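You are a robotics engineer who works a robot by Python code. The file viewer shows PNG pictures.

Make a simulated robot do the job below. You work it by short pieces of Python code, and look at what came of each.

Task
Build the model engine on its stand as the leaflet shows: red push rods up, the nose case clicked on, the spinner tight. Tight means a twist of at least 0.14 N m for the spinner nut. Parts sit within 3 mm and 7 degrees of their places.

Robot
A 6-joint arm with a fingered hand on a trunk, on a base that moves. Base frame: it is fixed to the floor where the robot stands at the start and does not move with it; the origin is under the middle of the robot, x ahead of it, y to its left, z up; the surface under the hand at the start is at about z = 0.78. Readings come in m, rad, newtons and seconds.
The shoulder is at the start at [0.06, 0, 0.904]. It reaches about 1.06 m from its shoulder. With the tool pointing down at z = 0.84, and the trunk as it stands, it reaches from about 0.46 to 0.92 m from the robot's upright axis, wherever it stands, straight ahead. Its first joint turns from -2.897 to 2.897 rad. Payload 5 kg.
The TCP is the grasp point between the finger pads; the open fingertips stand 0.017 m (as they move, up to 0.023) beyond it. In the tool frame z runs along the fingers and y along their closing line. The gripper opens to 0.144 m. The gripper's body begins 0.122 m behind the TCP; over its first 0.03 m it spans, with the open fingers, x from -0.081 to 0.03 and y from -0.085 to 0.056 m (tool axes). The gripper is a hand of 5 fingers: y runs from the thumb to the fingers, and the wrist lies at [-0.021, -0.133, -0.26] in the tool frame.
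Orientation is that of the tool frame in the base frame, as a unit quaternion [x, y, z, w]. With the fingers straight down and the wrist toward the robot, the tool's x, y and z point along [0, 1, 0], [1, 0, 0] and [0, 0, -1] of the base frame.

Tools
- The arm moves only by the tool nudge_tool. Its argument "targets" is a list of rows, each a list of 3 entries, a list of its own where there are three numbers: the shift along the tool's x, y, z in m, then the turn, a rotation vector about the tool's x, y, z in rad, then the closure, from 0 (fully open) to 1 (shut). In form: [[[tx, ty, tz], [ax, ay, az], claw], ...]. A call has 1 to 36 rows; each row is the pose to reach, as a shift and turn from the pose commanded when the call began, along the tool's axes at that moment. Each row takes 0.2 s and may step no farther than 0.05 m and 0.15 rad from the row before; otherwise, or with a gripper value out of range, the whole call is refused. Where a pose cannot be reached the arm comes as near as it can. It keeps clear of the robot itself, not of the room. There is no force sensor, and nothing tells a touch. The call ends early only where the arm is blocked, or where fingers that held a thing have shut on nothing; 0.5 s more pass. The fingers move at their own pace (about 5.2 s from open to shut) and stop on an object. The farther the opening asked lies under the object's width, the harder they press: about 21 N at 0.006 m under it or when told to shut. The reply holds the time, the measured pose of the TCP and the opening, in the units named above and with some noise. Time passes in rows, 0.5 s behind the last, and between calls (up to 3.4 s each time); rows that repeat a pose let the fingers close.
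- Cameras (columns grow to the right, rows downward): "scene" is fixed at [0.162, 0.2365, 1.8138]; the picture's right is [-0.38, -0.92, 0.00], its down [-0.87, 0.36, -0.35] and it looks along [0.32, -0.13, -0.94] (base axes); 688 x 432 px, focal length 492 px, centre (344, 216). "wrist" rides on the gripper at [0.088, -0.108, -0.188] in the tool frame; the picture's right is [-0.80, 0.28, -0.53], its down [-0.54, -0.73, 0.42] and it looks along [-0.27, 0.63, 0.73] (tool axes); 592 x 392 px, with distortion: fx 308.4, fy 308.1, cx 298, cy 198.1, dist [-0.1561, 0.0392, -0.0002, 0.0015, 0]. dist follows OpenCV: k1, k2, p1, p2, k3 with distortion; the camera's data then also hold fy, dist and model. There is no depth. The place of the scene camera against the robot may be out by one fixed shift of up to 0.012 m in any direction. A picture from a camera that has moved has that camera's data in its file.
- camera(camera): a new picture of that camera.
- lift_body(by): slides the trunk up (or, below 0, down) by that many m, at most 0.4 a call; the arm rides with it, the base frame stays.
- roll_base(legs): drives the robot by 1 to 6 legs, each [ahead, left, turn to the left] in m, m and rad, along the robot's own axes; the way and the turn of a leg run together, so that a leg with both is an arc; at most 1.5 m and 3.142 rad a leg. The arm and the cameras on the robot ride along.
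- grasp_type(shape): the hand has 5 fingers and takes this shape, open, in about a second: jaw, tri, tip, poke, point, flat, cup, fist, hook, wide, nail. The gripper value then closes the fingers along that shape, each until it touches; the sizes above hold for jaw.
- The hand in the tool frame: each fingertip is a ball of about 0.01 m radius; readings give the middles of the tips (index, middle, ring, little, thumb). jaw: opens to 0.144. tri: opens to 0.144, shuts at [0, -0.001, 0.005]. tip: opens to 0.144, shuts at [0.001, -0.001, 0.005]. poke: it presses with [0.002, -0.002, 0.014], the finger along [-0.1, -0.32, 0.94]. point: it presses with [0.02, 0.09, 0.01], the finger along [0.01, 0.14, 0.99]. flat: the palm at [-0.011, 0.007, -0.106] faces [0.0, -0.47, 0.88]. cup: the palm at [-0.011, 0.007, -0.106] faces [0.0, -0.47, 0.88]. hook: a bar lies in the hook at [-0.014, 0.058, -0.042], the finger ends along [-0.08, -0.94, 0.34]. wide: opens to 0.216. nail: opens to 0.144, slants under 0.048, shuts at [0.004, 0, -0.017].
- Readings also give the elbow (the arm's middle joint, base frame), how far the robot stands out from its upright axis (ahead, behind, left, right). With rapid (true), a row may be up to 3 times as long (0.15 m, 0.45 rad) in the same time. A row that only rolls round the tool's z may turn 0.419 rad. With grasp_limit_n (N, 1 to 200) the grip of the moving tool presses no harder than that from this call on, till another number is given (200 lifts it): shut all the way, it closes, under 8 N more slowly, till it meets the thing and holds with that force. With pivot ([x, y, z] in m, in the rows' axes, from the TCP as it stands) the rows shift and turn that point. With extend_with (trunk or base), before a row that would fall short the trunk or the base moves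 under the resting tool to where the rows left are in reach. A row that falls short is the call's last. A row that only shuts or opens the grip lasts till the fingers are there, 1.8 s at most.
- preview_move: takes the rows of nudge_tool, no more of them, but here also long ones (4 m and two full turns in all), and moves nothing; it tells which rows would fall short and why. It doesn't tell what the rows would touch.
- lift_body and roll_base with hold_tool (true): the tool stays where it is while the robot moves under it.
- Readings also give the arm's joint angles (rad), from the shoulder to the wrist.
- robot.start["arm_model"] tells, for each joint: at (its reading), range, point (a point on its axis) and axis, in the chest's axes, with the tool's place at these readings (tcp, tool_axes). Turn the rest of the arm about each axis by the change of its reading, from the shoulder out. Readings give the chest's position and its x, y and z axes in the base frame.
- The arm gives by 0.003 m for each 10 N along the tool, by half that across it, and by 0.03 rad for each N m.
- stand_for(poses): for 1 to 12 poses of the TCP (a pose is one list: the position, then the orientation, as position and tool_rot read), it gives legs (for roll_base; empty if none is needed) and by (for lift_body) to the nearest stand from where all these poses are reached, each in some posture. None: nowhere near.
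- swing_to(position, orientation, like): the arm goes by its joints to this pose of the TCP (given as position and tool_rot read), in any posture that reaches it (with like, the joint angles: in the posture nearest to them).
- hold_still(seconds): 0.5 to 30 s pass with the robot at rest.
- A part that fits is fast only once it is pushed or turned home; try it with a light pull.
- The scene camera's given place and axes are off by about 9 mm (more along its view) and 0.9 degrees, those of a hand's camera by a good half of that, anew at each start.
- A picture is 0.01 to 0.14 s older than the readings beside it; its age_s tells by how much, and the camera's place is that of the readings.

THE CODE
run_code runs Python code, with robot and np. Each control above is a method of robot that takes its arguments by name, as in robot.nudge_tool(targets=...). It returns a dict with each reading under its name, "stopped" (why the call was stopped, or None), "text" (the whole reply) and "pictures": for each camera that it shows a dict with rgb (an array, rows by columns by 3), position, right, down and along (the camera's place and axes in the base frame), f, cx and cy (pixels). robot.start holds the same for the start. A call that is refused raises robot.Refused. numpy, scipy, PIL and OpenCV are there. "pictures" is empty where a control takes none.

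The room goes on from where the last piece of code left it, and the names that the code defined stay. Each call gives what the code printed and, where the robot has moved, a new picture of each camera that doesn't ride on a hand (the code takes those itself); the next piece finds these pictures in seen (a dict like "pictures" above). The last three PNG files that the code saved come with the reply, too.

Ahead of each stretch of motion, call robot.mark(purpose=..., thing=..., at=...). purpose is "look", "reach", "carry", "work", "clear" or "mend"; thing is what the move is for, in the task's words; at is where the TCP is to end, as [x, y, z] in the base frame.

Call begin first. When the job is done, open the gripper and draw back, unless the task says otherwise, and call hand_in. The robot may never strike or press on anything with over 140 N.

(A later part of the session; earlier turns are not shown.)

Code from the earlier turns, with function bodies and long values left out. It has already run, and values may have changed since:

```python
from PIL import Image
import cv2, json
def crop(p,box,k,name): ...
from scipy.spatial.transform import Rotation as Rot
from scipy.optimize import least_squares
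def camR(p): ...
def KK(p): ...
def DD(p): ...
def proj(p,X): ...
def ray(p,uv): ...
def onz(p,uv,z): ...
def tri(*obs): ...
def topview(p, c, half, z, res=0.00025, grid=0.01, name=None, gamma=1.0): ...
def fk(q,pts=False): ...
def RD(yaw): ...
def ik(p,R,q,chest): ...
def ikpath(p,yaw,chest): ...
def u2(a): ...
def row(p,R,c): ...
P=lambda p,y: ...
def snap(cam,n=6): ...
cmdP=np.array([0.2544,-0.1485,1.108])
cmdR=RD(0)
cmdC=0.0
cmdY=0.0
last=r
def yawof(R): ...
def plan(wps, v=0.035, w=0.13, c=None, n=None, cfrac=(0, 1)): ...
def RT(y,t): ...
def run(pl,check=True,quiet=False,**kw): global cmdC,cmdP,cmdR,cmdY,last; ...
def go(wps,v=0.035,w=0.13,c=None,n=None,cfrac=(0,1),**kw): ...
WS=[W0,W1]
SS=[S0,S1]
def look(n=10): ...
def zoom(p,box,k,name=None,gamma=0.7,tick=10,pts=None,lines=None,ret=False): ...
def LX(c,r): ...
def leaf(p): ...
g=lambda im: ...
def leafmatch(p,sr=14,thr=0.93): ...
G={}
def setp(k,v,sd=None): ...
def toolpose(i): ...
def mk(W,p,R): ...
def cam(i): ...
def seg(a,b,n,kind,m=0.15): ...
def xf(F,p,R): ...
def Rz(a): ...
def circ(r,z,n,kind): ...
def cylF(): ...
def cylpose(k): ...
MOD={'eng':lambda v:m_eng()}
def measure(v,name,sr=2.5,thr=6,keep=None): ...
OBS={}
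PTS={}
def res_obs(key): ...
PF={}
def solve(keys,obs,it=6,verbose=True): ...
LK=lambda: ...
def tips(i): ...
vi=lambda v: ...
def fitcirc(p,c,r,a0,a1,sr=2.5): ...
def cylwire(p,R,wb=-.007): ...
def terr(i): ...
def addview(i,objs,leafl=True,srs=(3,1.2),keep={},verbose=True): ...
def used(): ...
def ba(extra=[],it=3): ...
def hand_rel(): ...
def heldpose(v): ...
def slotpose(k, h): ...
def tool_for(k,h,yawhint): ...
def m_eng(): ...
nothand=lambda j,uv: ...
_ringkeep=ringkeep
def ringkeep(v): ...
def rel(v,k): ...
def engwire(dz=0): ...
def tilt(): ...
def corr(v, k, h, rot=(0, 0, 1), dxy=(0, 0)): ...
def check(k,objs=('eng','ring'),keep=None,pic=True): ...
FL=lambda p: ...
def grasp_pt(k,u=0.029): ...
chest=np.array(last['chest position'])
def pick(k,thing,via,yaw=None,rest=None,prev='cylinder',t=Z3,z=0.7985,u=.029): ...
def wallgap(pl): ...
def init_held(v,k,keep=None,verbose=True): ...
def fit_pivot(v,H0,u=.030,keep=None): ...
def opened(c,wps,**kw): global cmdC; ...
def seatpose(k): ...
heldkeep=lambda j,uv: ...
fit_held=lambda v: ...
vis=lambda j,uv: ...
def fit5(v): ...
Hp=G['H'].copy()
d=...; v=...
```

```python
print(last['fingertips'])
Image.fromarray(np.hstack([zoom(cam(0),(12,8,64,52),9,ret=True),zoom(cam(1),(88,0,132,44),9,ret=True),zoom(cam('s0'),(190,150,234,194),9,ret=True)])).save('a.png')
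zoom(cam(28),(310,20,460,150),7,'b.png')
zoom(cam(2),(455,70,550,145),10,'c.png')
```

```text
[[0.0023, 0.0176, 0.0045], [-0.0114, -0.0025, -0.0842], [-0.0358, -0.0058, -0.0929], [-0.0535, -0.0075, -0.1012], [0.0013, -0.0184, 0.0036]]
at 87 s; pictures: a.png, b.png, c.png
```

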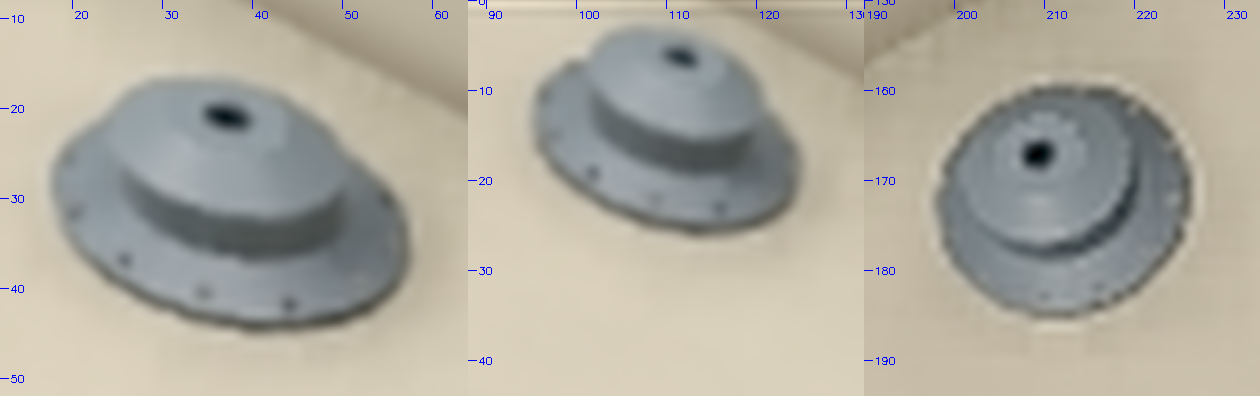

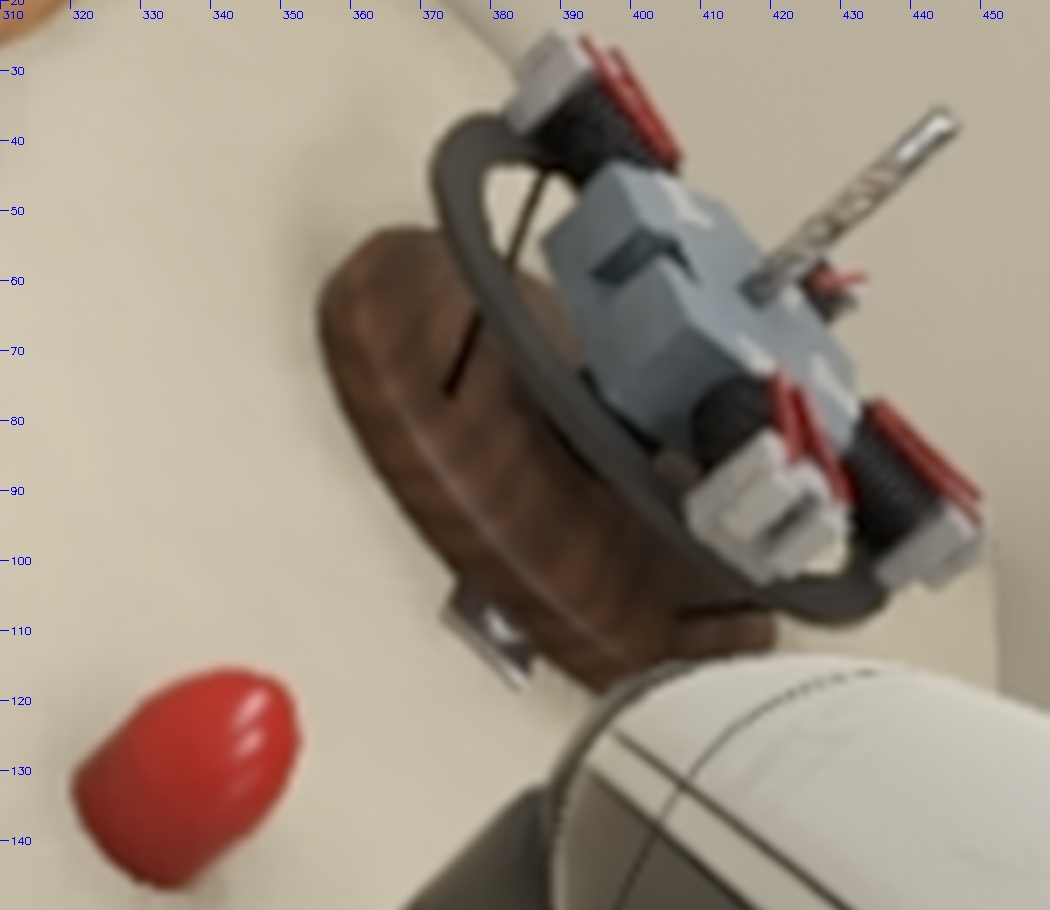

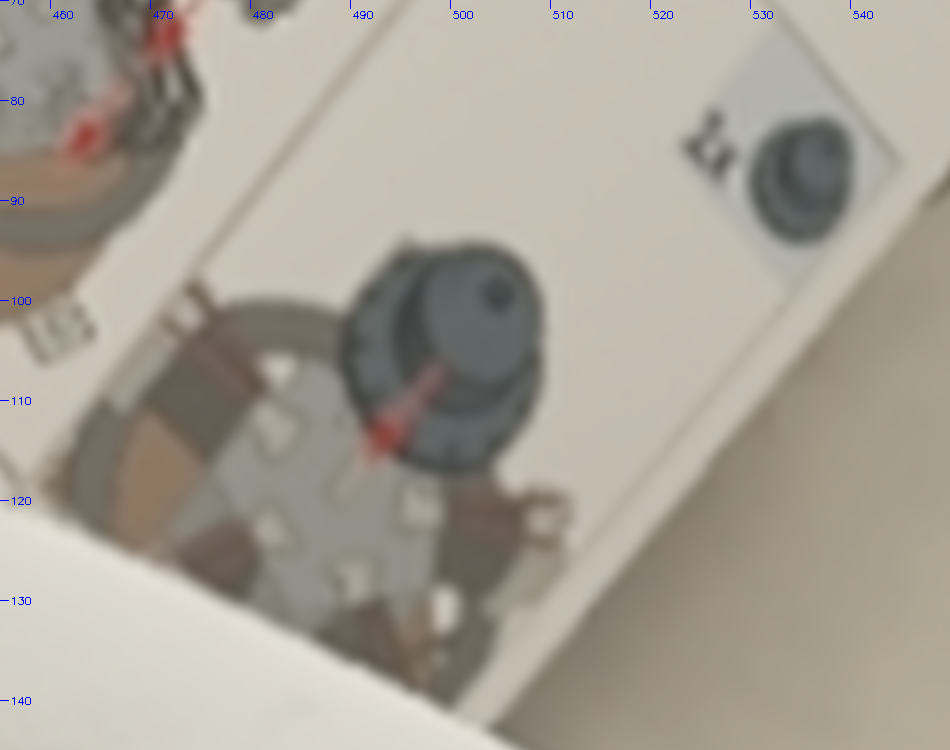

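```python
top=tri((cam(0),(37.1,20.9)),(cam(1),(111.5,6.2)),(cam('s0'),(209.3,167.1)));print(top)
print('shaft',tri((cam(28),(445.7,36.7)),(cam(5),(263.2,212.2)),(cam(17),(263,224))))
print('hub',tri((cam(28),(300.5,25)),(cam(29),(152.2,181.2)),(cam(0),(177.3,178.8))))
def rings(c,prof,R=np.eye(3)):
    a=np.linspace(0,2*np.pi,60);return [np.c_[r*np.cos(a),r*np.sin(a),np.full(60,z)]@R.T+c for r,z in prof]
# nose: x,y,z of top ; profile (r,dz) pairs: hole, wall top, wall bottom, rim top
setp('N',top[0],.003);setp('Nd',[.0043,.021,-.006,.021,-.017,.032,-.023],.004)
def noseF():
    d=G['Nd'];return np.vstack([circ(d[0],0,12,0),circ(d[1],d[2],40,0),circ(d[3],d[4],40,0),circ(d[5],d[6],40,0)])
MOD['nose']=lambda v:xf(noseF(),G['N'],np.eye(3))
def nosekeep(v,name='nose',extra=None):
    F=MOD[name](v);c=F[:12,:2].mean(0);d=F[:,:2]-c;w=c-cam(v)['position'][:2];cs=d@w/np.linalg.norm(w)/np.linalg.norm(d,axis=1)
    return lambda j,uv:(j<12 or (cs[j]<-.35 if j<92 else cs[j]<.3)) and (extra is None or extra(j,uv))
for sr in (1.5,1,1):
    for i in (0,1,'s0'): OBS[(i,'nose')]=measure(i,'nose',sr,keep=nosekeep(i))
    solve(['N','Nd'],[(i,'nose') for i in (0,1,'s0')],3,sr==1)
def nprof(): d=G['Nd'];return [(d[0],0),(d[1],d[2]),(d[3],d[4]),(d[5],d[6])]
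L=rings(G['N'],nprof())
Image.fromarray(np.hstack([zoom(cam(0),(12,8,64,52),9,ret=True,lines=L),zoom(cam(1),(88,0,132,44),9,ret=True,lines=L),zoom(cam('s0'),(190,150,234,194),9,ret=True,lines=L)])).save('a.png')
zoom(cam(29),(120,155,190,215),12,'b.png')
print('back wall',[ (np.r_[u2(11.8),0]@onz(cam('s0'),q,.782)) for q in [(270,110),(95,212)]],np.r_[u2(11.8),0]@G['N'])
print('ship stern',onz(cam('s0'),(201,205),.795),'fus tail',onz(cam('s0'),(262,141),.8))
for y in (-20,0,12,25):
    for z in (.80,.86):
        print(y,z,ikpath([G['N'][0],G['N'][1],z],y,chest))
```

```text
(array([0.7197, 0.3424, 0.8076]), [array([-0. , -0.1]), array([-0. ,  0.1]), array([ 0., -0.])])
shaft (array([ 0.4652, -0.1588,  0.8994]), [array([ 0., -0.]), array([-0.2, -0.3]), array([-0.3, -0.1])])
hub (array([ 0.6108, -0.0528,  0.7947]), [array([-0. , -0.3]), array([-0.3,  0.2]), array([0.1, 0.2])])
[((0, 'nose'), 54, 0.08), ((1, 'nose'), 59, 0.08), (('s0', 'nose'), 63, 0.07)]
N [719.63 342.18 807.54] +- [0.19 0.14 0.25]
Nd [  3.73  21.07  -6.93  20.79 -18.64  32.6  -27.17] +- [0.12 0.3  0.41 0.34 0.45 0.12 0.35]
[((0, 'nose'), 66, 0.08), ((1, 'nose'), 66, 0.07), (('s0', 'nose'), 63, 0.06)]
N [719.63 342.19 807.53] +- [0.18 0.14 0.25]
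Nd [  3.73  21.07  -6.93  20.8  -18.63  32.57 -27.61] +- [0.12 0.3  0.41 0.34 0.45 0.12 0.27]
back wall [np.float64(0.8390164649952596), np.float64(0.8376300146783875)] 0.7743977613877611
ship stern [0.6447 0.3888 0.795 ] fus tail [0.7403 0.2099 0.8   ]
-20 0.8 (array([-0.4442,  1.2592,  0.    ,  0.2054, -0.8873,  1.4399,  0.4406]), np.float64(0.00613378199478178))
-20 0.86 (array([-0.444 ,  1.1856,  0.    ,  0.2054, -0.8986,  1.4935,  0.3899]), np.float64(0.0163475069796523))
0 0.8 (array([-0.3878,  1.0728,  0.    ,  0.5411, -0.5833,  1.0992,  0.1899]), np.float64(1.28639153013799e-08))
0 0.86 (array([-0.3877,  1.1773,  0.    ,  0.2054, -0.6371,  1.3646,  0.0317]), np.float64(0.0027969981992203934))
12 0.8 (array([-0.3498,  1.0489,  0.    ,  0.584 , -0.3824,  1.0176, -0.0886]), np.float64(2.8963900951502145e-10))
12 0.86 (array([-0.3498,  1.1759,  0.    ,  0.2054, -0.4641,  1.3201, -0.2171]), np.float64(0.00073828450090165))
25 0.8 (array([-0.309 ,  1.0874,  0.    ,  0.5147, -0.1851,  1.0527, -0.4457]), np.float64(4.065974634931739e-08))
25 0.86 (array([-0.3091,  1.1781,  0.    ,  0.2054, -0.2808,  1.3069, -0.5045]), np.float64(0.0039406927429105195))
at 87 s; pictures: a.png, b.png
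```

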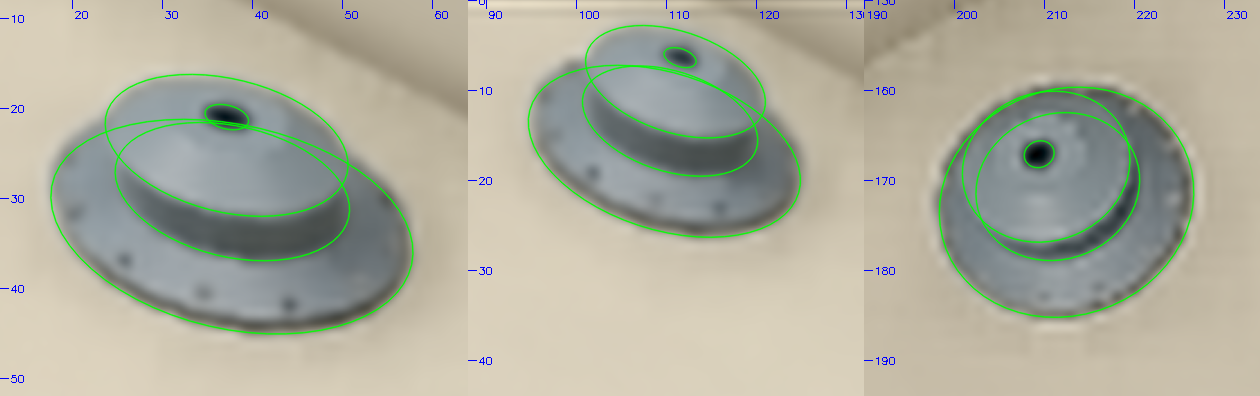

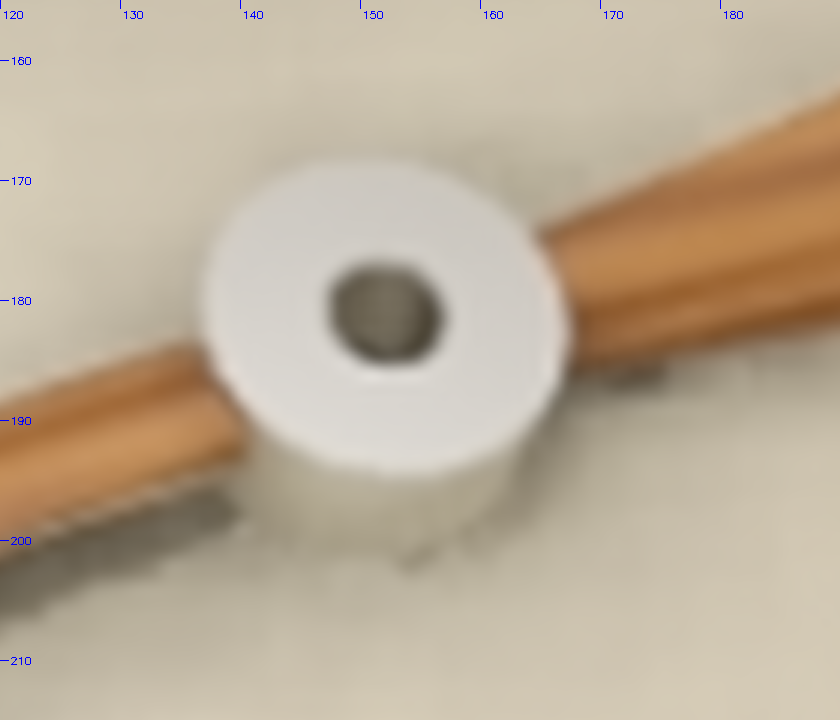

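```python
def toolpt(i,uv,x):
    c=cam(i);p,R=toolpose(i);o=R.T@(c['position']-p);d=R.T@ray(c,uv);return o+d*(x-o[0])/d[0]
print(toolpt(2,(323,209),.003),toolpt(2,(345,183),.006),toolpt(2,(398,140),.012))
p,R=toolpose(2);pts=np.array([toolpt(2,(323,209),.003),toolpt(2,(345,183),.006),toolpt(2,(398,140),.012)])@R.T+p
Image.fromarray(np.hstack([zoom(cam(2),(290,105,440,255),4,ret=True,pts=pts),zoom(cam('s2'),(380,155,455,230),8,ret=True,pts=pts)])).save('a.png')
ch2=chest+[.08,0,0]
for n,p,y in [('nose',[.7196,.342,.80],-30),('nose',[.7196,.342,.87],-30),('eng',[.465,-.159,.95],-10),('eng',[.465,-.159,.865],-10),('prop',[.611,-.053,.8],12),('spin',[.467,.054,.8],20),('spin',[.467,.054,.9],20),('eng',[.465,-.159,.91],40),('eng',[.465,-.159,.91],-150)]:
    print(n,y,ikpath(p,y,ch2))
```

```text
[ 0.003   0.0492 -0.0111] [ 0.006   0.0585 -0.0396] [ 0.012   0.0527 -0.0991]
nose -30 (array([-0.5181,  0.871 ,  0.    ,  0.8967, -0.9843,  1.2956,  0.8918]), np.float64(1.8535647198428262e-11))
nose -30 (array([-0.5181,  0.8646,  0.    ,  0.7376, -1.0056,  1.4662,  0.7286]), np.float64(7.216158982459409e-09))
eng -10 (array([ 0.514 , -0.1312,  0.    ,  1.9181,  0.0628,  0.8844, -0.7249]), np.float64(7.259512653092055e-13))
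eng -10 (array([ 0.5141, -0.0763,  0.    ,  2.0748,  0.2206,  0.6489, -0.7746]), np.float64(3.205799207374911e-12))
prop 12 (array([ 0.2746,  0.3183,  0.    ,  1.7666,  0.4121,  0.629 , -1.0643]), np.float64(1.6245562718523109e-15))
spin 20 (array([ 0.1408, -0.077 ,  0.    ,  2.2485,  0.5279,  0.5499, -1.155 ]), np.float64(2.1945043442850153e-09))
spin 20 (array([ 0.1408, -0.1882,  0.    ,  2.096 ,  0.2431,  0.8137, -0.9736]), np.float64(4.724615462216298e-12))
eng 40 (array([ 0.6506,  0.1548,  0.    ,  1.6998,  0.2655,  1.4362, -1.9825]), np.float64(2.6460000858256294e-10))
eng -150 (array([ 0.1918,  0.4527,  0.    ,  1.2979, -1.3395,  2.403 ,  1.485 ]), np.float64(5.692284639326692e-14))
at 87 s; pictures: a.png
```

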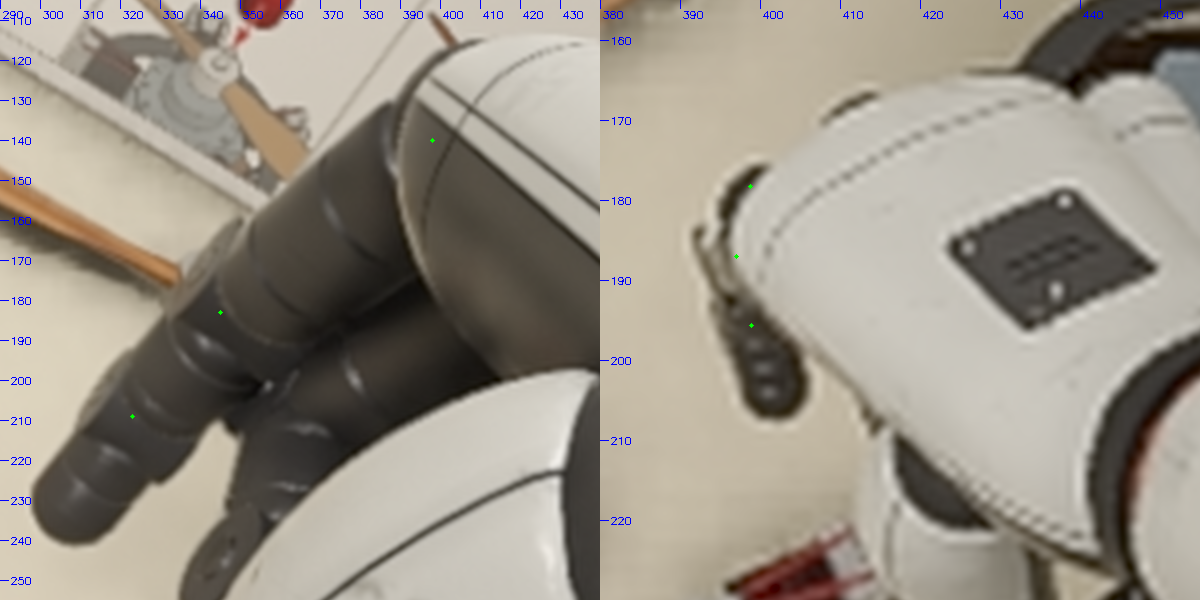

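```python
robot.mark(purpose='clear',thing='fifth cylinder',at=FL(cmdP+[0,0,.004]))
p=cmdP+[0,0,.004];t=tilt()
run([(p,cmdY,t,.88),(p,cmdY,t,.80)])
T7=np.radians([0,7,0]);NP=np.r_[G['N'][:2],0.8015]
robot.mark(purpose='reach',thing='nose case',at=FL(NP))
go([(cmdP+[0,0,.035],cmdY),([0.53,-0.03,0.90],-46,T7*.3),(NP+[-.115,-.035,.065],-50,T7)],c=0.62,cfrac=(.3,.9),v=0.033)
r=robot.roll_base(legs=[[0.09,0.03,0]]);print(r['text'])
cmdP=cmdP+np.array(r['chest position'])-np.array(last['chest position'])
last={k:v for k,v in r.items() if k!='pictures'};last['cmdP']=cmdP.copy();last['cmdR']=cmdR.copy();chest=np.array(last['chest position'])
W,S=look();v=len(WS)-1;terr(v)
crop(W,(0,0,592,392),2,'c.png');zoom(cam('s%d'%v),(405,135,505,230),9,'b.png',pts=np.vstack([MOD['CS%d'%k](0)[:,:3] for k in (3,4)]))
```

```text
t 87.9 pos [0.4976, -0.1221, 0.8454] err mm [-0.1 -0.   0.7] rot err mrad [-4.6  5.7  7.3] w 0.0281 tips [0.0015, 0.0224, 0.0054] [0.0007, -0.0244, 0.0046]
t 92.4 pos [0.6056, 0.3083, 0.8676] err mm [1.  1.1 1.1] rot err mrad [-2.9 -2.2 -5.4] w 0.0535 tips [-0.0001, 0.0368, 0.0056] [0.0003, -0.039, 0.004]
time_s: 93.8
position: [0.6947, 0.3374, 0.8669]
tool_rot: [0.938, 0.341, 0.057, -0.019]
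gripper_width: 0.0536
shape: tip
fingertips: [[-0.0001, 0.0368, 0.0056], [-0.0129, -0.0052, -0.0666], [-0.0367, -0.0099, -0.079], [-0.0505, -0.0109, -0.0879], [0.0003, -0.039, 0.004]]
joint angles: [-0.524, 0.693, 0.0, 1.04, -1.084, 1.473, 1.182]
elbow: [0.2089, 0.199, 1.1509]
trunk travel left (down, up): [-0.313, 0.277]
robot x, y, heading: [-0.0692, 0.0711, 0.002]
stands out: [0.819, 0.319, 0.42, 0.319]
chest position: [-0.0688, 0.0705, 0.9035]
chest axes: [[1.0, 0.0017, -0.0016], [-0.0017, 1.0, -0.0014], [0.0016, 0.0014, 1.0]]
view 34
view 34 fit-cmd mm [-0.69  1.35  1.27] mrad [-5.4 -0.9 -1.6] | camread-cmd [-0.69  1.35  1.27] [-5.4 -0.9 -1.6] | tcpread-cmd [0.57 0.81 0.6 ]
at 94 s; pictures: scene, c.png, b.png
```

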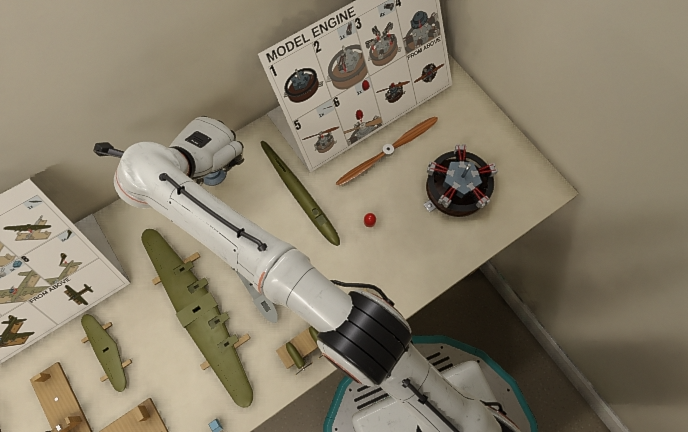

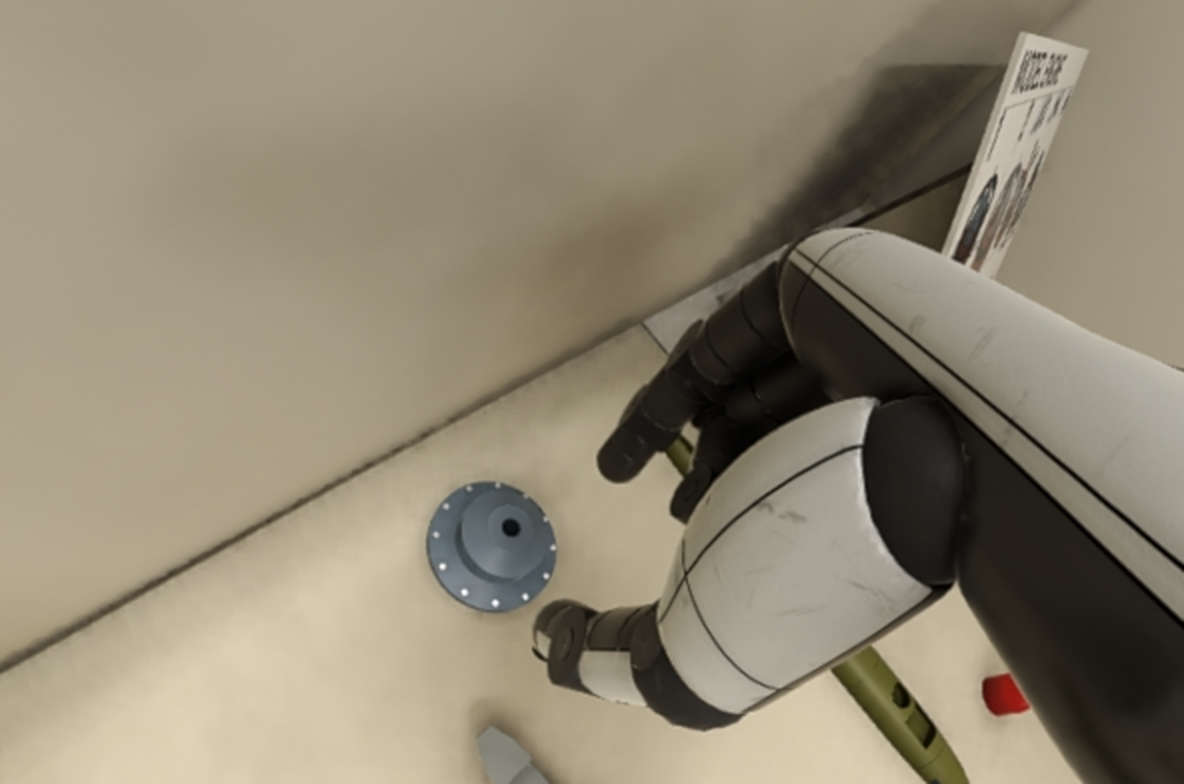

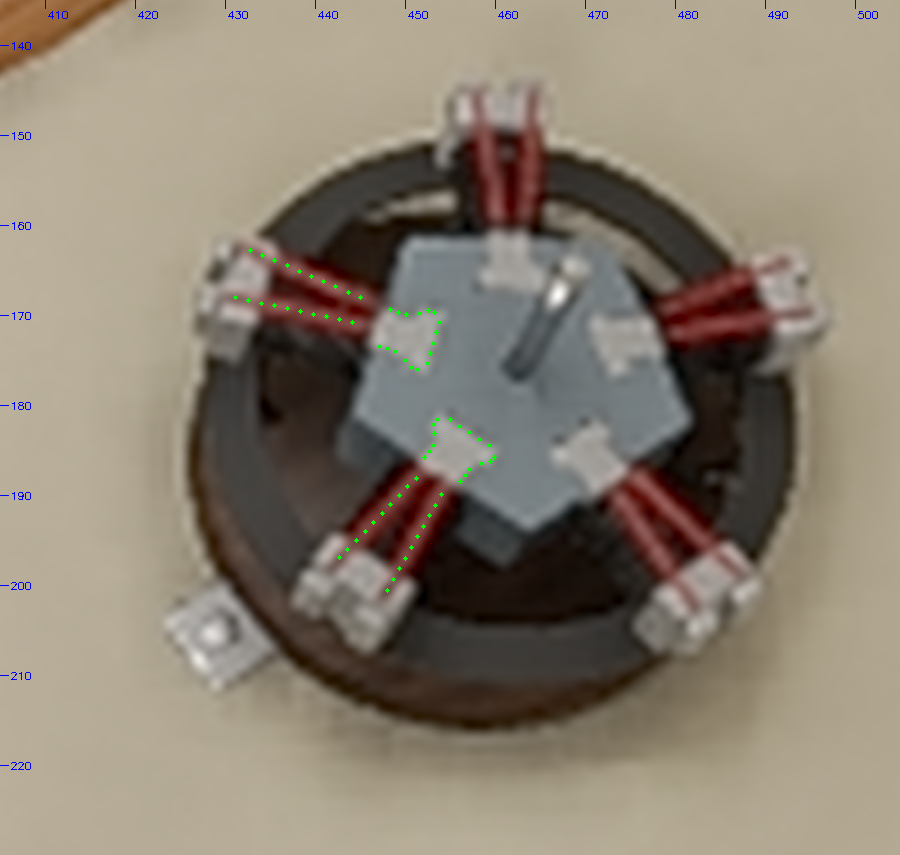

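```python
print('wall',[np.r_[u2(11.8),0]@onz(cam(v),q,.781) for q in [(50,309),(200,226),(300,171)]])
G['Nd'][6]=-.0265
for sr in (2.5,1.2,1):
    OBS[(v,'nose')]=measure(v,'nose',sr,keep=nosekeep(v))
    solve(['N','Nd','v%d'%v],[(i,'nose') for i in (0,1,'s0',v)],3,sr==1)
terr(v)
L=rings(G['N'],nprof())
Image.fromarray(np.hstack([zoom(cam(v),(205,232,287,314),8,ret=True,lines=L),zoom(cam(v),(205,232,287,314),8,ret=True)])).save('a.png')
for q in [(248.6,242.3),(217.5,267),(221,283),(232,296),(247.5,301),(262.5,298.3),(273,287.7),(276.3,273.5)]:
    X=onz(cam(v),q,.7855)-G['N'];print(round(np.hypot(*X[:2]),4),round(np.degrees(np.arctan2(X[1],X[0])),1))
```

```text
wall [np.float64(0.8377772656545652), np.float64(0.837416258394982), np.float64(0.8382535959995415)]
[((0, 'nose'), 66, 0.09), ((1, 'nose'), 66, 0.09), (('s0', 'nose'), 63, 0.1), ((34, 'nose'), 64, 0.11)]
N [719.63 342.2  807.65] +- [0.17 0.13 0.24]
Nd [  4.06  21.04  -7.07  21.06 -18.53  32.68 -27.62] +- [0.08 0.16 0.32 0.16 0.32 0.08 0.23]
v34 [ 0.33 -0.18 -0.39 -0.28 -0.8   0.35] +- [0.42 0.45 0.51 1.46 1.47 1.91]
view 34 fit-cmd mm [-0.15  1.13  0.94] mrad [-5.7 -1.7 -1.2] | camread-cmd [-0.69  1.35  1.27] [-5.4 -0.9 -1.6] | tcpread-cmd [0.57 0.81 0.6 ]
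0.0301 -29.3
0.0293 61.0
0.029 91.8
0.0294 122.7
0.0292 152.9
0.0299 -177.3
0.0301 -147.1
0.0303 -117.6
at 94 s; pictures: a.png
```

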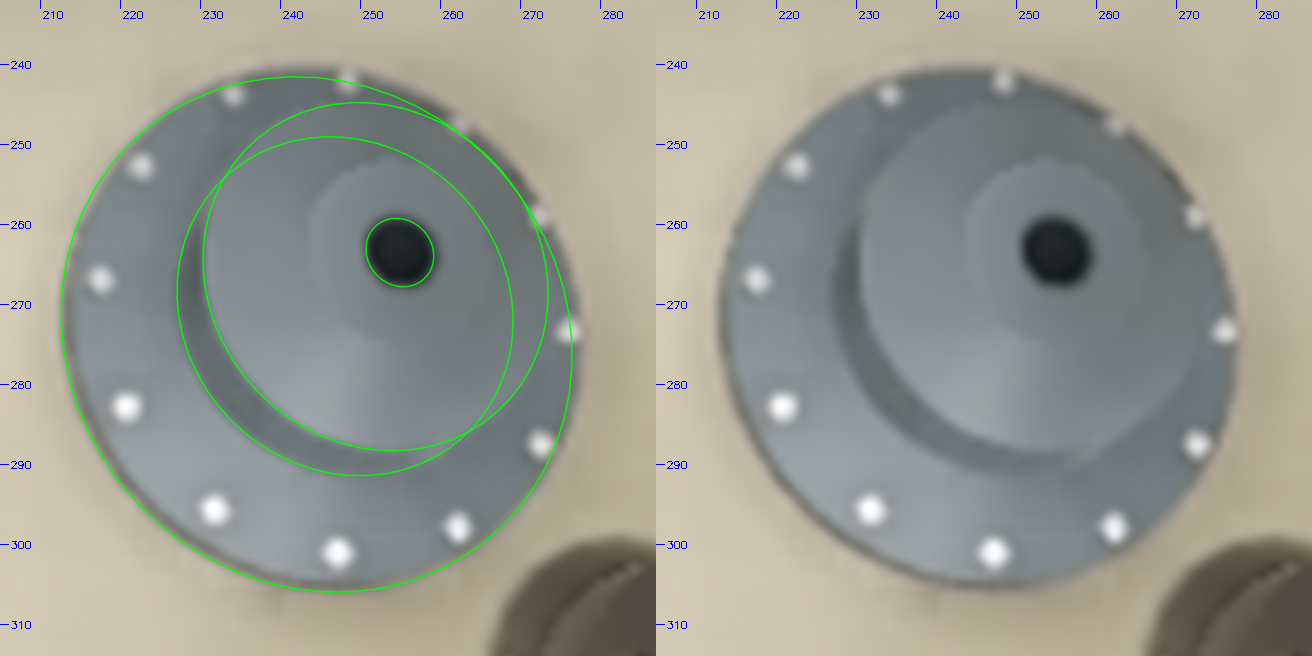

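```python
vN=v
p=np.r_[G['N'][:2],0.8003];p[:2]-=(RT(-50,T7)@[.0008,-.0008,.005])[:2]+[-.0003,.0008]
pl=plan([(p+[-.003,-.001,.028],-50,T7),(p,-50,T7)],v=0.014)
run(pl+[(p,-50,T7,.66),(p,-50,T7,.82)])
W,S=look();v=len(WS)-1;terr(v)
zoom(cam(v),(230,195,370,335),7,'a.png',lines=rings(G['N'],nprof()))
```

```text
t 96.8 pos [0.7201, 0.3417, 0.8023] err mm [0.7 1.8 2. ] rot err mrad [-5.6 -1.3 -1.1] w 0.0388 tips [0.0, 0.0272, 0.0042] [0.0, -0.0294, 0.0038]
view 35
view 35 fit-cmd mm [0.16 2.5  0.65] mrad [-4.9 -3.3  0.2] | camread-cmd [0.16 2.5  0.65] [-4.9 -3.3  0.2] | tcpread-cmd [0.73 1.81 2.  ]
at 97 s; pictures: scene, a.png
```

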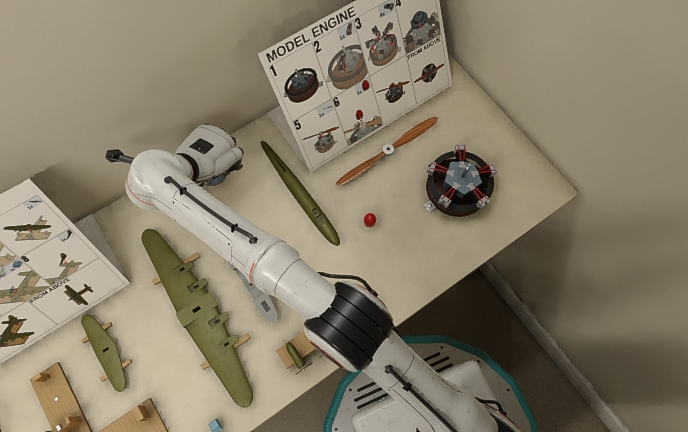

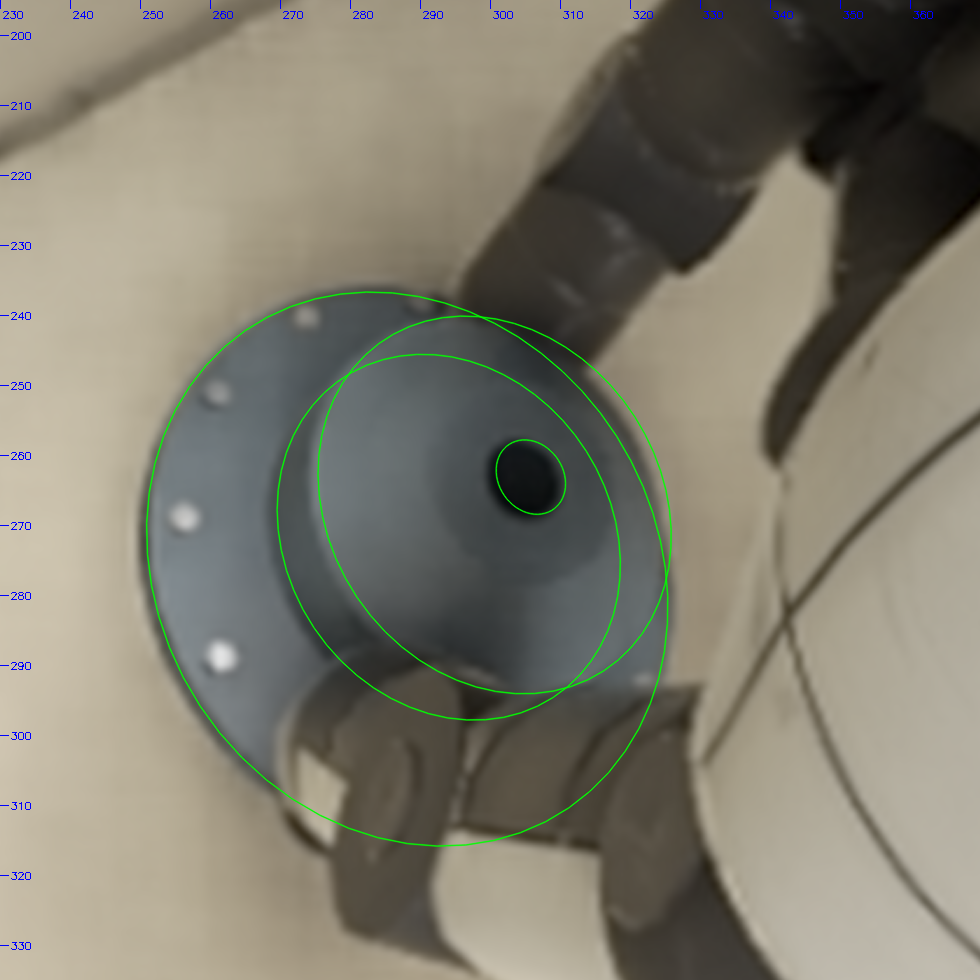

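```python
def blob(p,uv,r=3):
    uv=np.array(uv,float);im=p['flt'][...,0]
    for _ in range(4):
        U,V=np.meshgrid(uv[0]+np.arange(-r,r+.01,.25),uv[1]+np.arange(-r,r+.01,.25));I=cv2.remap(im,U.astype(np.float32),V.astype(np.float32),cv2.INTER_CUBIC)
        w=np.clip(I-(np.median(I)+.35*(I.max()-np.median(I))),0,.25*(I.max()-np.median(I)))*(np.hypot(U-uv[0],V-uv[1])<r);uv=np.array([(w*U).sum(),(w*V).sum()])/w.sum()
    return uv
bq=[blob(WS[vN],q) for q in [(222.3,252.5),(217.5,267),(221,283),(232,296),(247.5,301),(262.5,298.3)]]+[(234,243.7),(248.6,242.3),(273,287.7),(276.3,273.5),(272.6,258.8)]
bk=np.array([1,2,3,4,5,6,0,-1,7,8,9])
bolts=lambda x,k:np.c_[x[0]*np.cos(x[2]+k*np.pi/6),x[0]*np.sin(x[2]+k*np.pi/6),np.full(len(k),x[1])]
z=least_squares(lambda x:(proj(cam(vN),G['N']+bolts(x,bk))-np.array(bq)).ravel(),[.0295,-.021,.03]);BX=z.x;print(BX,np.abs(z.fun).mean())
# held round part: pose of its top centre in the tool frame
def rpose(v):
    p,R=toolpose(vi(v));B=Rot.from_rotvec(G['K'][3:]).as_matrix()@KR0;return p+R@(G['K'][:3]+B@[0,0,KD]),R@B
MOD['hn']=lambda v:xf(noseF(),*rpose(v))
for k in (0,1,2,3): PF['b%d'%k]=(lambda v,k=k:rpose(v)[0]+rpose(v)[1]@bolts(BX,np.array([k]))[0])
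p,R=toolpose(v);KR0=R.T.copy();KD=.011
setp('K',np.r_[R.T@(G['N']-[0,0,KD]-p),0,0,0],[.002,.002,.0006,.01,.01,.1])
def fit_nose(v):
    old=PTS.get(v)
    for sr in (2.5,1.2,1):
        OBS[(v,'hn')]=measure(v,'hn',sr,thr=2.5,keep=nosekeep(v,'hn',lambda j,uv:uv[1]<284 or uv[0]<266))
        PTS[v]={'b%d'%k:np.r_[blob(WS[v],proj(cam(v),PF['b%d'%k](v))),.3] for k in (1,2,3)}
        solve(['K'],[(v,'hn'),(v,'pts')],3,sr==1)
    OBS.pop((v,'hn'));PTS.pop(v)
    if old: PTS[v]=old
fit_nose(v);K0=G['K'].copy();setp('K',K0,[.001,.001,.0005,.03,.05,.1])
SH=np.r_[G['eng'][:2],0.8994];NH=.0275
def rtool(h,H,y):
    # tool pose that puts the part upright, its underside h over the shaft top
    B=Rot.from_rotvec(G['K'][3:]).as_matrix()@KR0;R=RT(y,tilt());ax=R@B[:,2];c=np.cross(ax,[0,0,1]);R=Rot.from_rotvec(c).as_matrix()@R
    p=SH+[0,0,h]-R@(G['K'][:3]+B@[0,0,KD-H]);return p,y,Rot.from_matrix(RD(y).T@R).as_rotvec()
p,y,t=rtool(.005,NH,-10);print(p,t)
robot.mark(purpose='carry',thing='nose case',at=FL(p-[0,0,.06]))
p=p+[.0015,.001,-.001]
go([(cmdP+[-.004,-.001,.03],cmdY,T7),([0.63,0.29,0.885],-44,T7),([0.52,0.10,0.93],-28,T7),(p+[0.003,.025,.013],-12,t),(p,y,t)],v=0.03,w=0.11)
W,S=look();v=len(WS)-1
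zoom(cam(v),(150,190,370,392),5,'a.png',lines=rings(rpose(v)[0],nprof(),rpose(v)[1])+engwire());zoom(SS[-1],(415,120,525,220),9,'b.png')
```

```text
[ 0.0296 -0.0208  0.0286] 0.08965213105653902
[((35, 'hn'), 41, 0.19), ((35, 'pts'), 6, 0.1)]
K [  0.24  -0.72   4.14  -0.31   2.43 -17.45] +- [0.17 0.23 0.46 5.83 5.06 6.16]
[ 0.4656 -0.1598  0.925 ] [-0.0034  0.1192 -0.0002]
t 102.2 pos [0.4665, -0.159, 0.928] err mm [-0.6 -0.2  4. ] rot err mrad [-3.9 -1.2 -4.5] w 0.0381 tips [0.0, 0.0272, 0.0042] [0.0, -0.0294, 0.0038]
view 36
at 102 s; pictures: scene, a.png, b.png
```

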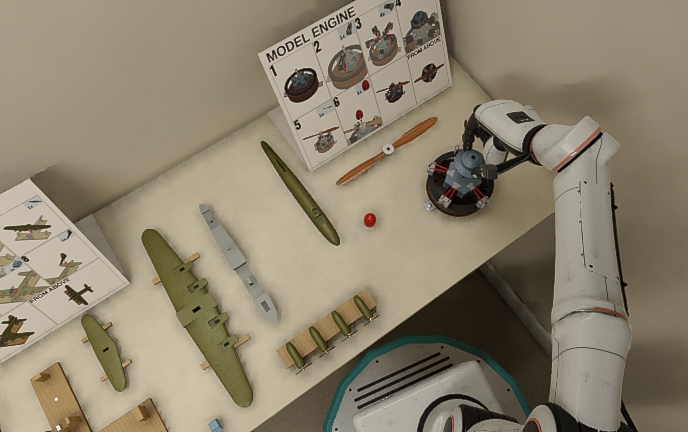

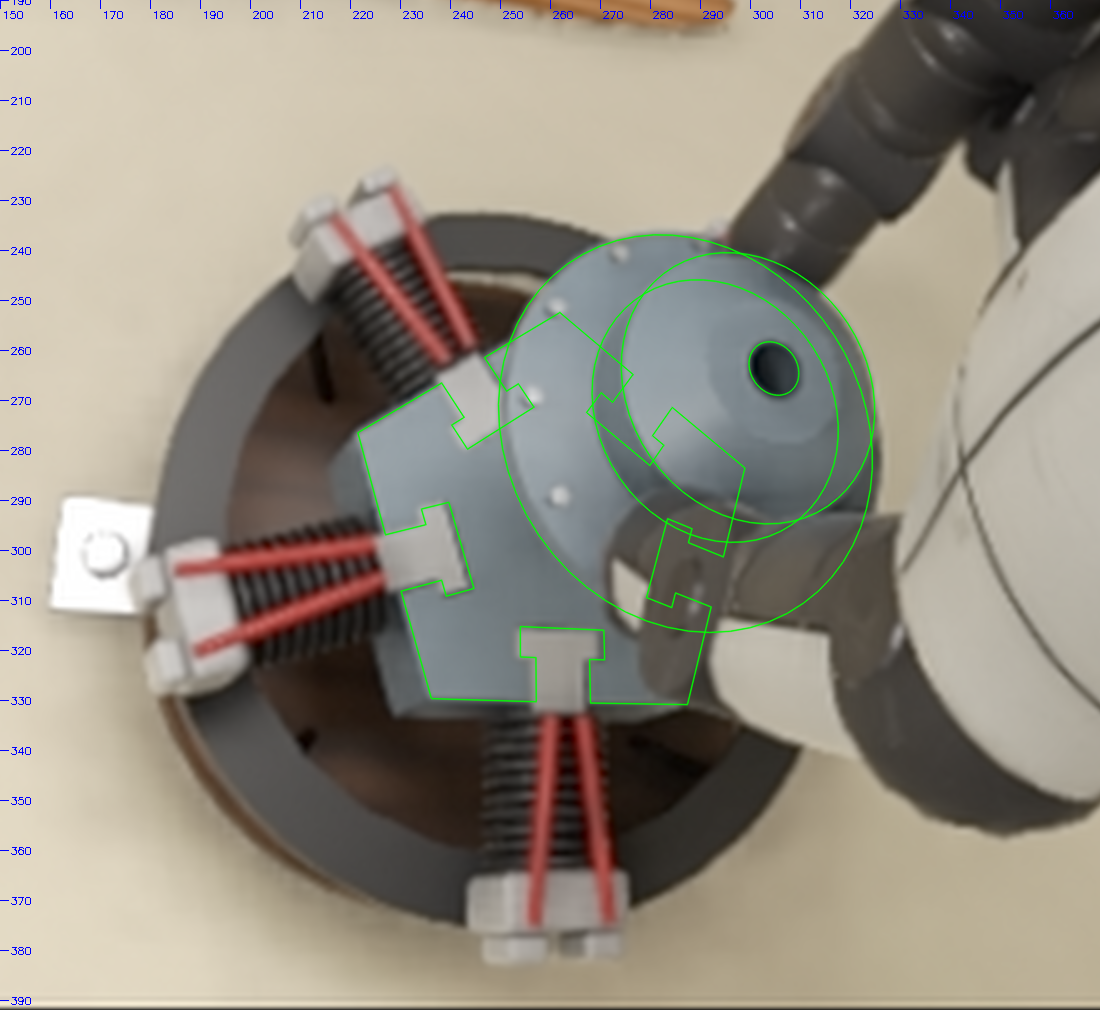

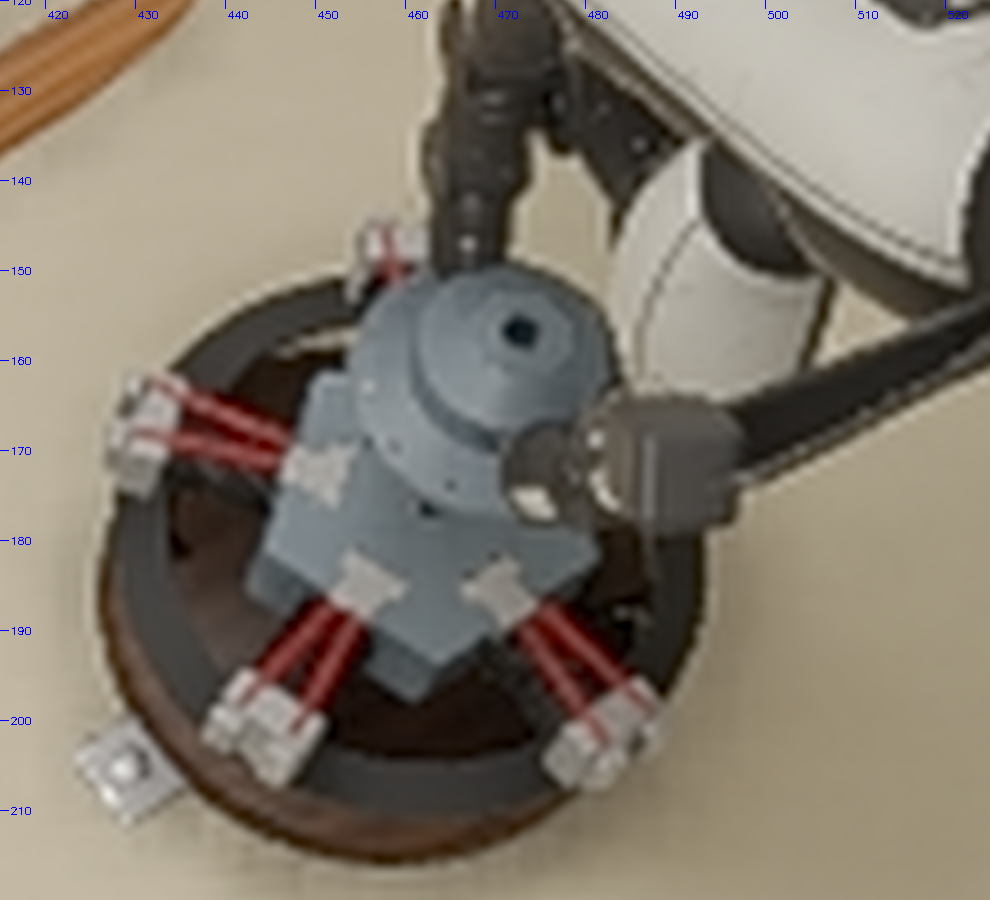

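```python
NPOLY=np.array([(247,270),(252,248),(266,236),(292,228),(345,165),(400,110),(592,110),(592,392),(400,392),(360,360),(315,345),(275,335),(262,310),(251,295)],np.float32)
nonose=lambda j,uv: cv2.pointPolygonTest(NPOLY,(float(uv[0]),float(uv[1])),False)<0
def fitview(v,keep,objs=('eng','ring','CS0','CS4'),verbose=True):
    ob=[];toolpose(v)
    lm=leafmatch(cam(v))
    if lm: PTS[v]={'L%d'%k:np.r_[u,0.6] for k,u in lm.items()};ob=[(v,'pts')]
    for sr in (2.5,1.5,1):
        f=_ringkeep(v)
        for k in objs: OBS[(v,k)]=measure(v,k,sr,thr=4,keep=(lambda j,uv:keep(j,uv) and f(j,uv)) if k=='ring' else keep)
        solve(['v%d'%v],ob+[(v,k) for k in objs],3,verbose and sr==1)
    terr(v)
def rrel(v,H):
    p,R=rpose(v);b=p-R[:,2]*H;s=p+R[:,2]*(SH[2]-p[2])/R[2,2]
    print('underside - shaft top mm',np.round((b-SH)*1e3,2),'top',np.round((p-SH)*1e3,2),'lean deg',np.round(np.degrees(R[:2,2]),2));return b-SH
fitview(v,nonose);fit_nose(v);d=rrel(v,NH)
Image.fromarray(np.hstack([zoom(cam(v),(240,225,335,325),6,ret=True,lines=rings(rpose(v)[0],nprof(),rpose(v)[1])),zoom(cam('s%d'%v),(443,138,493,188),12,ret=True,lines=rings(rpose(v)[0],nprof(),rpose(v)[1]))])).save('a.png')
```

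```text
[((36, 'pts'), 32, 0.04), ((36, 'eng'), 37, 0.09), ((36, 'ring'), 36, 0.17), ((36, 'CS0'), 34, 0.11), ((36, 'CS4'), 37, 0.14)]
v36 [ 0.32 -0.51  0.69  0.46  1.38  0.73] +- [0.22 0.33 0.24 1.09 0.82 0.55]
view 36 fit-cmd mm [-1.26 -0.89  2.94] mrad [-4.4 -2.4 -4.3] | camread-cmd [-1.37 -0.55  2.42] [-4.8 -3.7 -5.1] | tcpread-cmd [-0.62 -0.21  4.01]
[((36, 'hn'), 36, 0.22), ((36, 'pts'), 6, 0.07)]
K [  0.05  -0.89   4.01  -6.17  10.07 -19.35] +- [0.16 0.22 0.42 7.23 6.12 6.3 ]
underside - shaft top mm [ 0.2  -0.04  7.04] top [-0.07 -0.1  34.54] lean deg [-0.55 -0.12]
at 102 s; pictures: a.png
```

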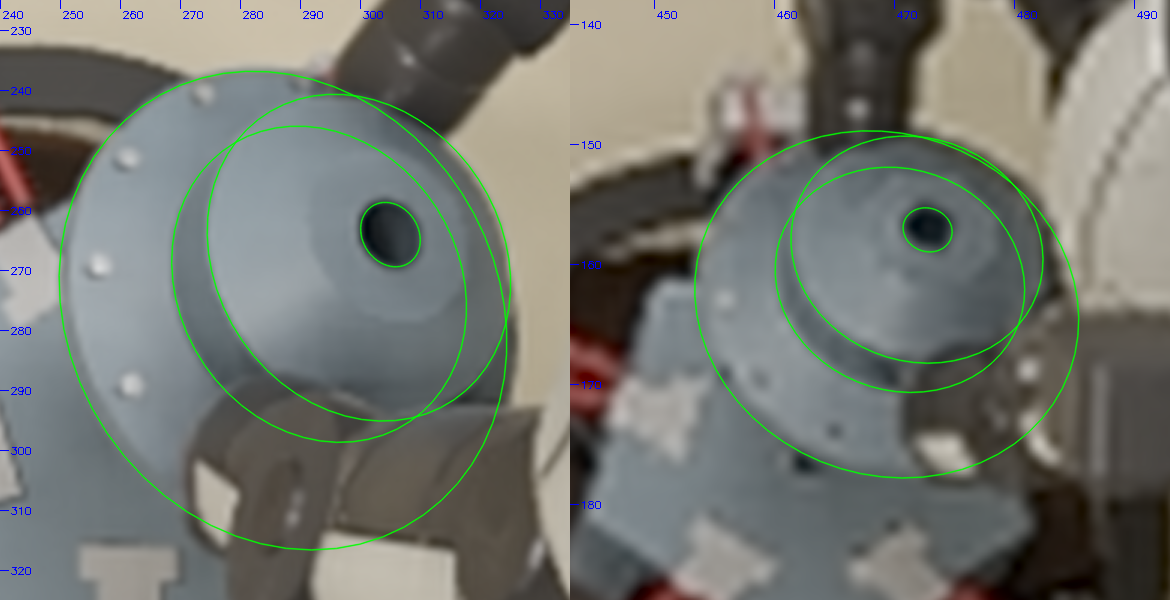

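```python
def nstep(dv,n,**kw):
    global v,d
    go([(cmdP+np.array(dv),cmdY,tilt())],n=n,**kw);look();v=len(WS)-1;fitview(v,nonose,verbose=False);fit_nose(v);d=rrel(v,NH)
    Image.fromarray(np.hstack([zoom(cam(v),(230,215,345,335),5,ret=True),zoom(cam('s%d'%v),(435,140,495,200),10,ret=True)])).save('a.png')
nstep([-.0001,0,-.0095],5)
```

```text
t 104.3 pos [0.4669, -0.1563, 0.9179] err mm [-0.1  2.5  3.4] rot err mrad [-5.7 -5.2 -6.1] w 0.0379 tips [0.0, 0.0272, 0.0042] [-0.0021, -0.0283, 0.0043]
view 37
view 37 fit-cmd mm [-1.92  0.78  2.39] mrad [-5.1 -6.3 -4.6] | camread-cmd [-2.55 -0.08  2.71] [-7.3 -4.6 -5.6] | tcpread-cmd [-0.12  2.49  3.41]
[((37, 'hn'), 40, 0.18), ((37, 'pts'), 6, 0.08)]
K [ -0.81  -0.75   3.88  -0.69   7.07 -47.33] +- [0.15 0.22 0.41 7.3  5.76 6.47]
underside - shaft top mm [-0.53  0.69 -2.98] top [-0.83  0.72 24.51] lean deg [-0.63  0.07]
at 104 s; pictures: scene, a.png
```

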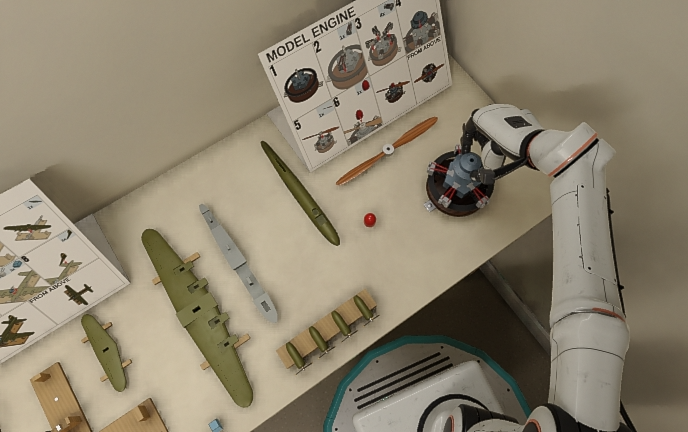

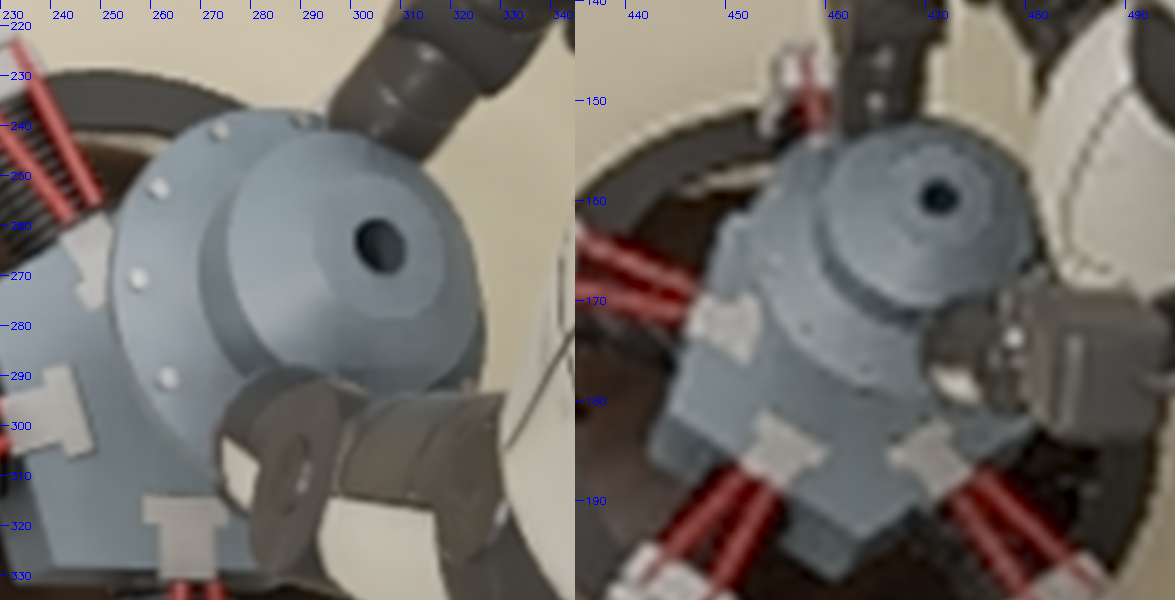

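```python
go([(cmdP+[.0005,-.0008,-.008],cmdY,tilt()),(cmdP+[.0005,-.0008,-.0515],cmdY,tilt())],n=10)
def ncheck():
    global v,d
    look();v=len(WS)-1;fitview(v,nonose,verbose=False);fit_nose(v);d=rrel(v,NH)
    Image.fromarray(np.hstack([zoom(cam(v),(230,215,345,335),5,ret=True),zoom(cam('s%d'%v),(435,145,495,205),10,ret=True)])).save('a.png')
setp('K',K0,[.0015,.0015,.002,.03,.05,.1]);ncheck()
```

```text
STOPPED time_s: 107.0
position: [0.4692, -0.1595, 0.908]
tool_rot: [0.768, 0.638, 0.048, -0.027]
gripper_width: 0.0375
shape: tip
fingertips: [[-0.0003, 0.026, 0.0048], [-0.0118, -0.0026, -0.0842], [-0.0356, -0.0061, -0.0936], [-0.0528, -0.0069, -0.1005], [0.0003, -0.0306, 0.0044]]
joint angles: [0.649, -0.058, 0.0, 1.962, 0.33, 0.855, -0.974]
elbow: [0.0043, 0.0569, 1.2593]
joints allow a turn about the tool's z of: [2.793, -1.571]
trunk travel left (down, up): [-0.314, 0.276]
robot x, y, heading: [-0.0691, 0.071, 0.002]
stands out: [0.602, 0.319, 0.319, 0.336]
chest position: [-0.0697, 0.0714, 0.9029]
chest axes: [[1.0, 0.0017, 0.0001], [-0.0017, 1.0, 0.0], [-0.0001, 0.0, 1.0]]
stopped in row 10: the arm was blocked; the commanded pose is now the measured one
view 38
view 38 fit-cmd mm [ 1.13 -0.88 45.06] mrad [-14.6 -16.8 -10.2] | camread-cmd [ 0.91 -0.93 44.54] [-15.2 -16.5  -9.9] | tcpread-cmd [ 1.68  0.09 45.01]
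[((38, 'hn'), 38, 0.23), ((38, 'pts'), 6, 0.21)]
K [ -0.25  -2.27   5.13 -24.48  21.96 -50.98] +- [0.29 0.43 0.8  8.12 7.19 7.34]
underside - shaft top mm [  2.32  -0.82 -13.01] top [ 1.01 -0.82 14.46] lean deg [-2.72  0.  ]
at 107 s; pictures: scene, a.png
```

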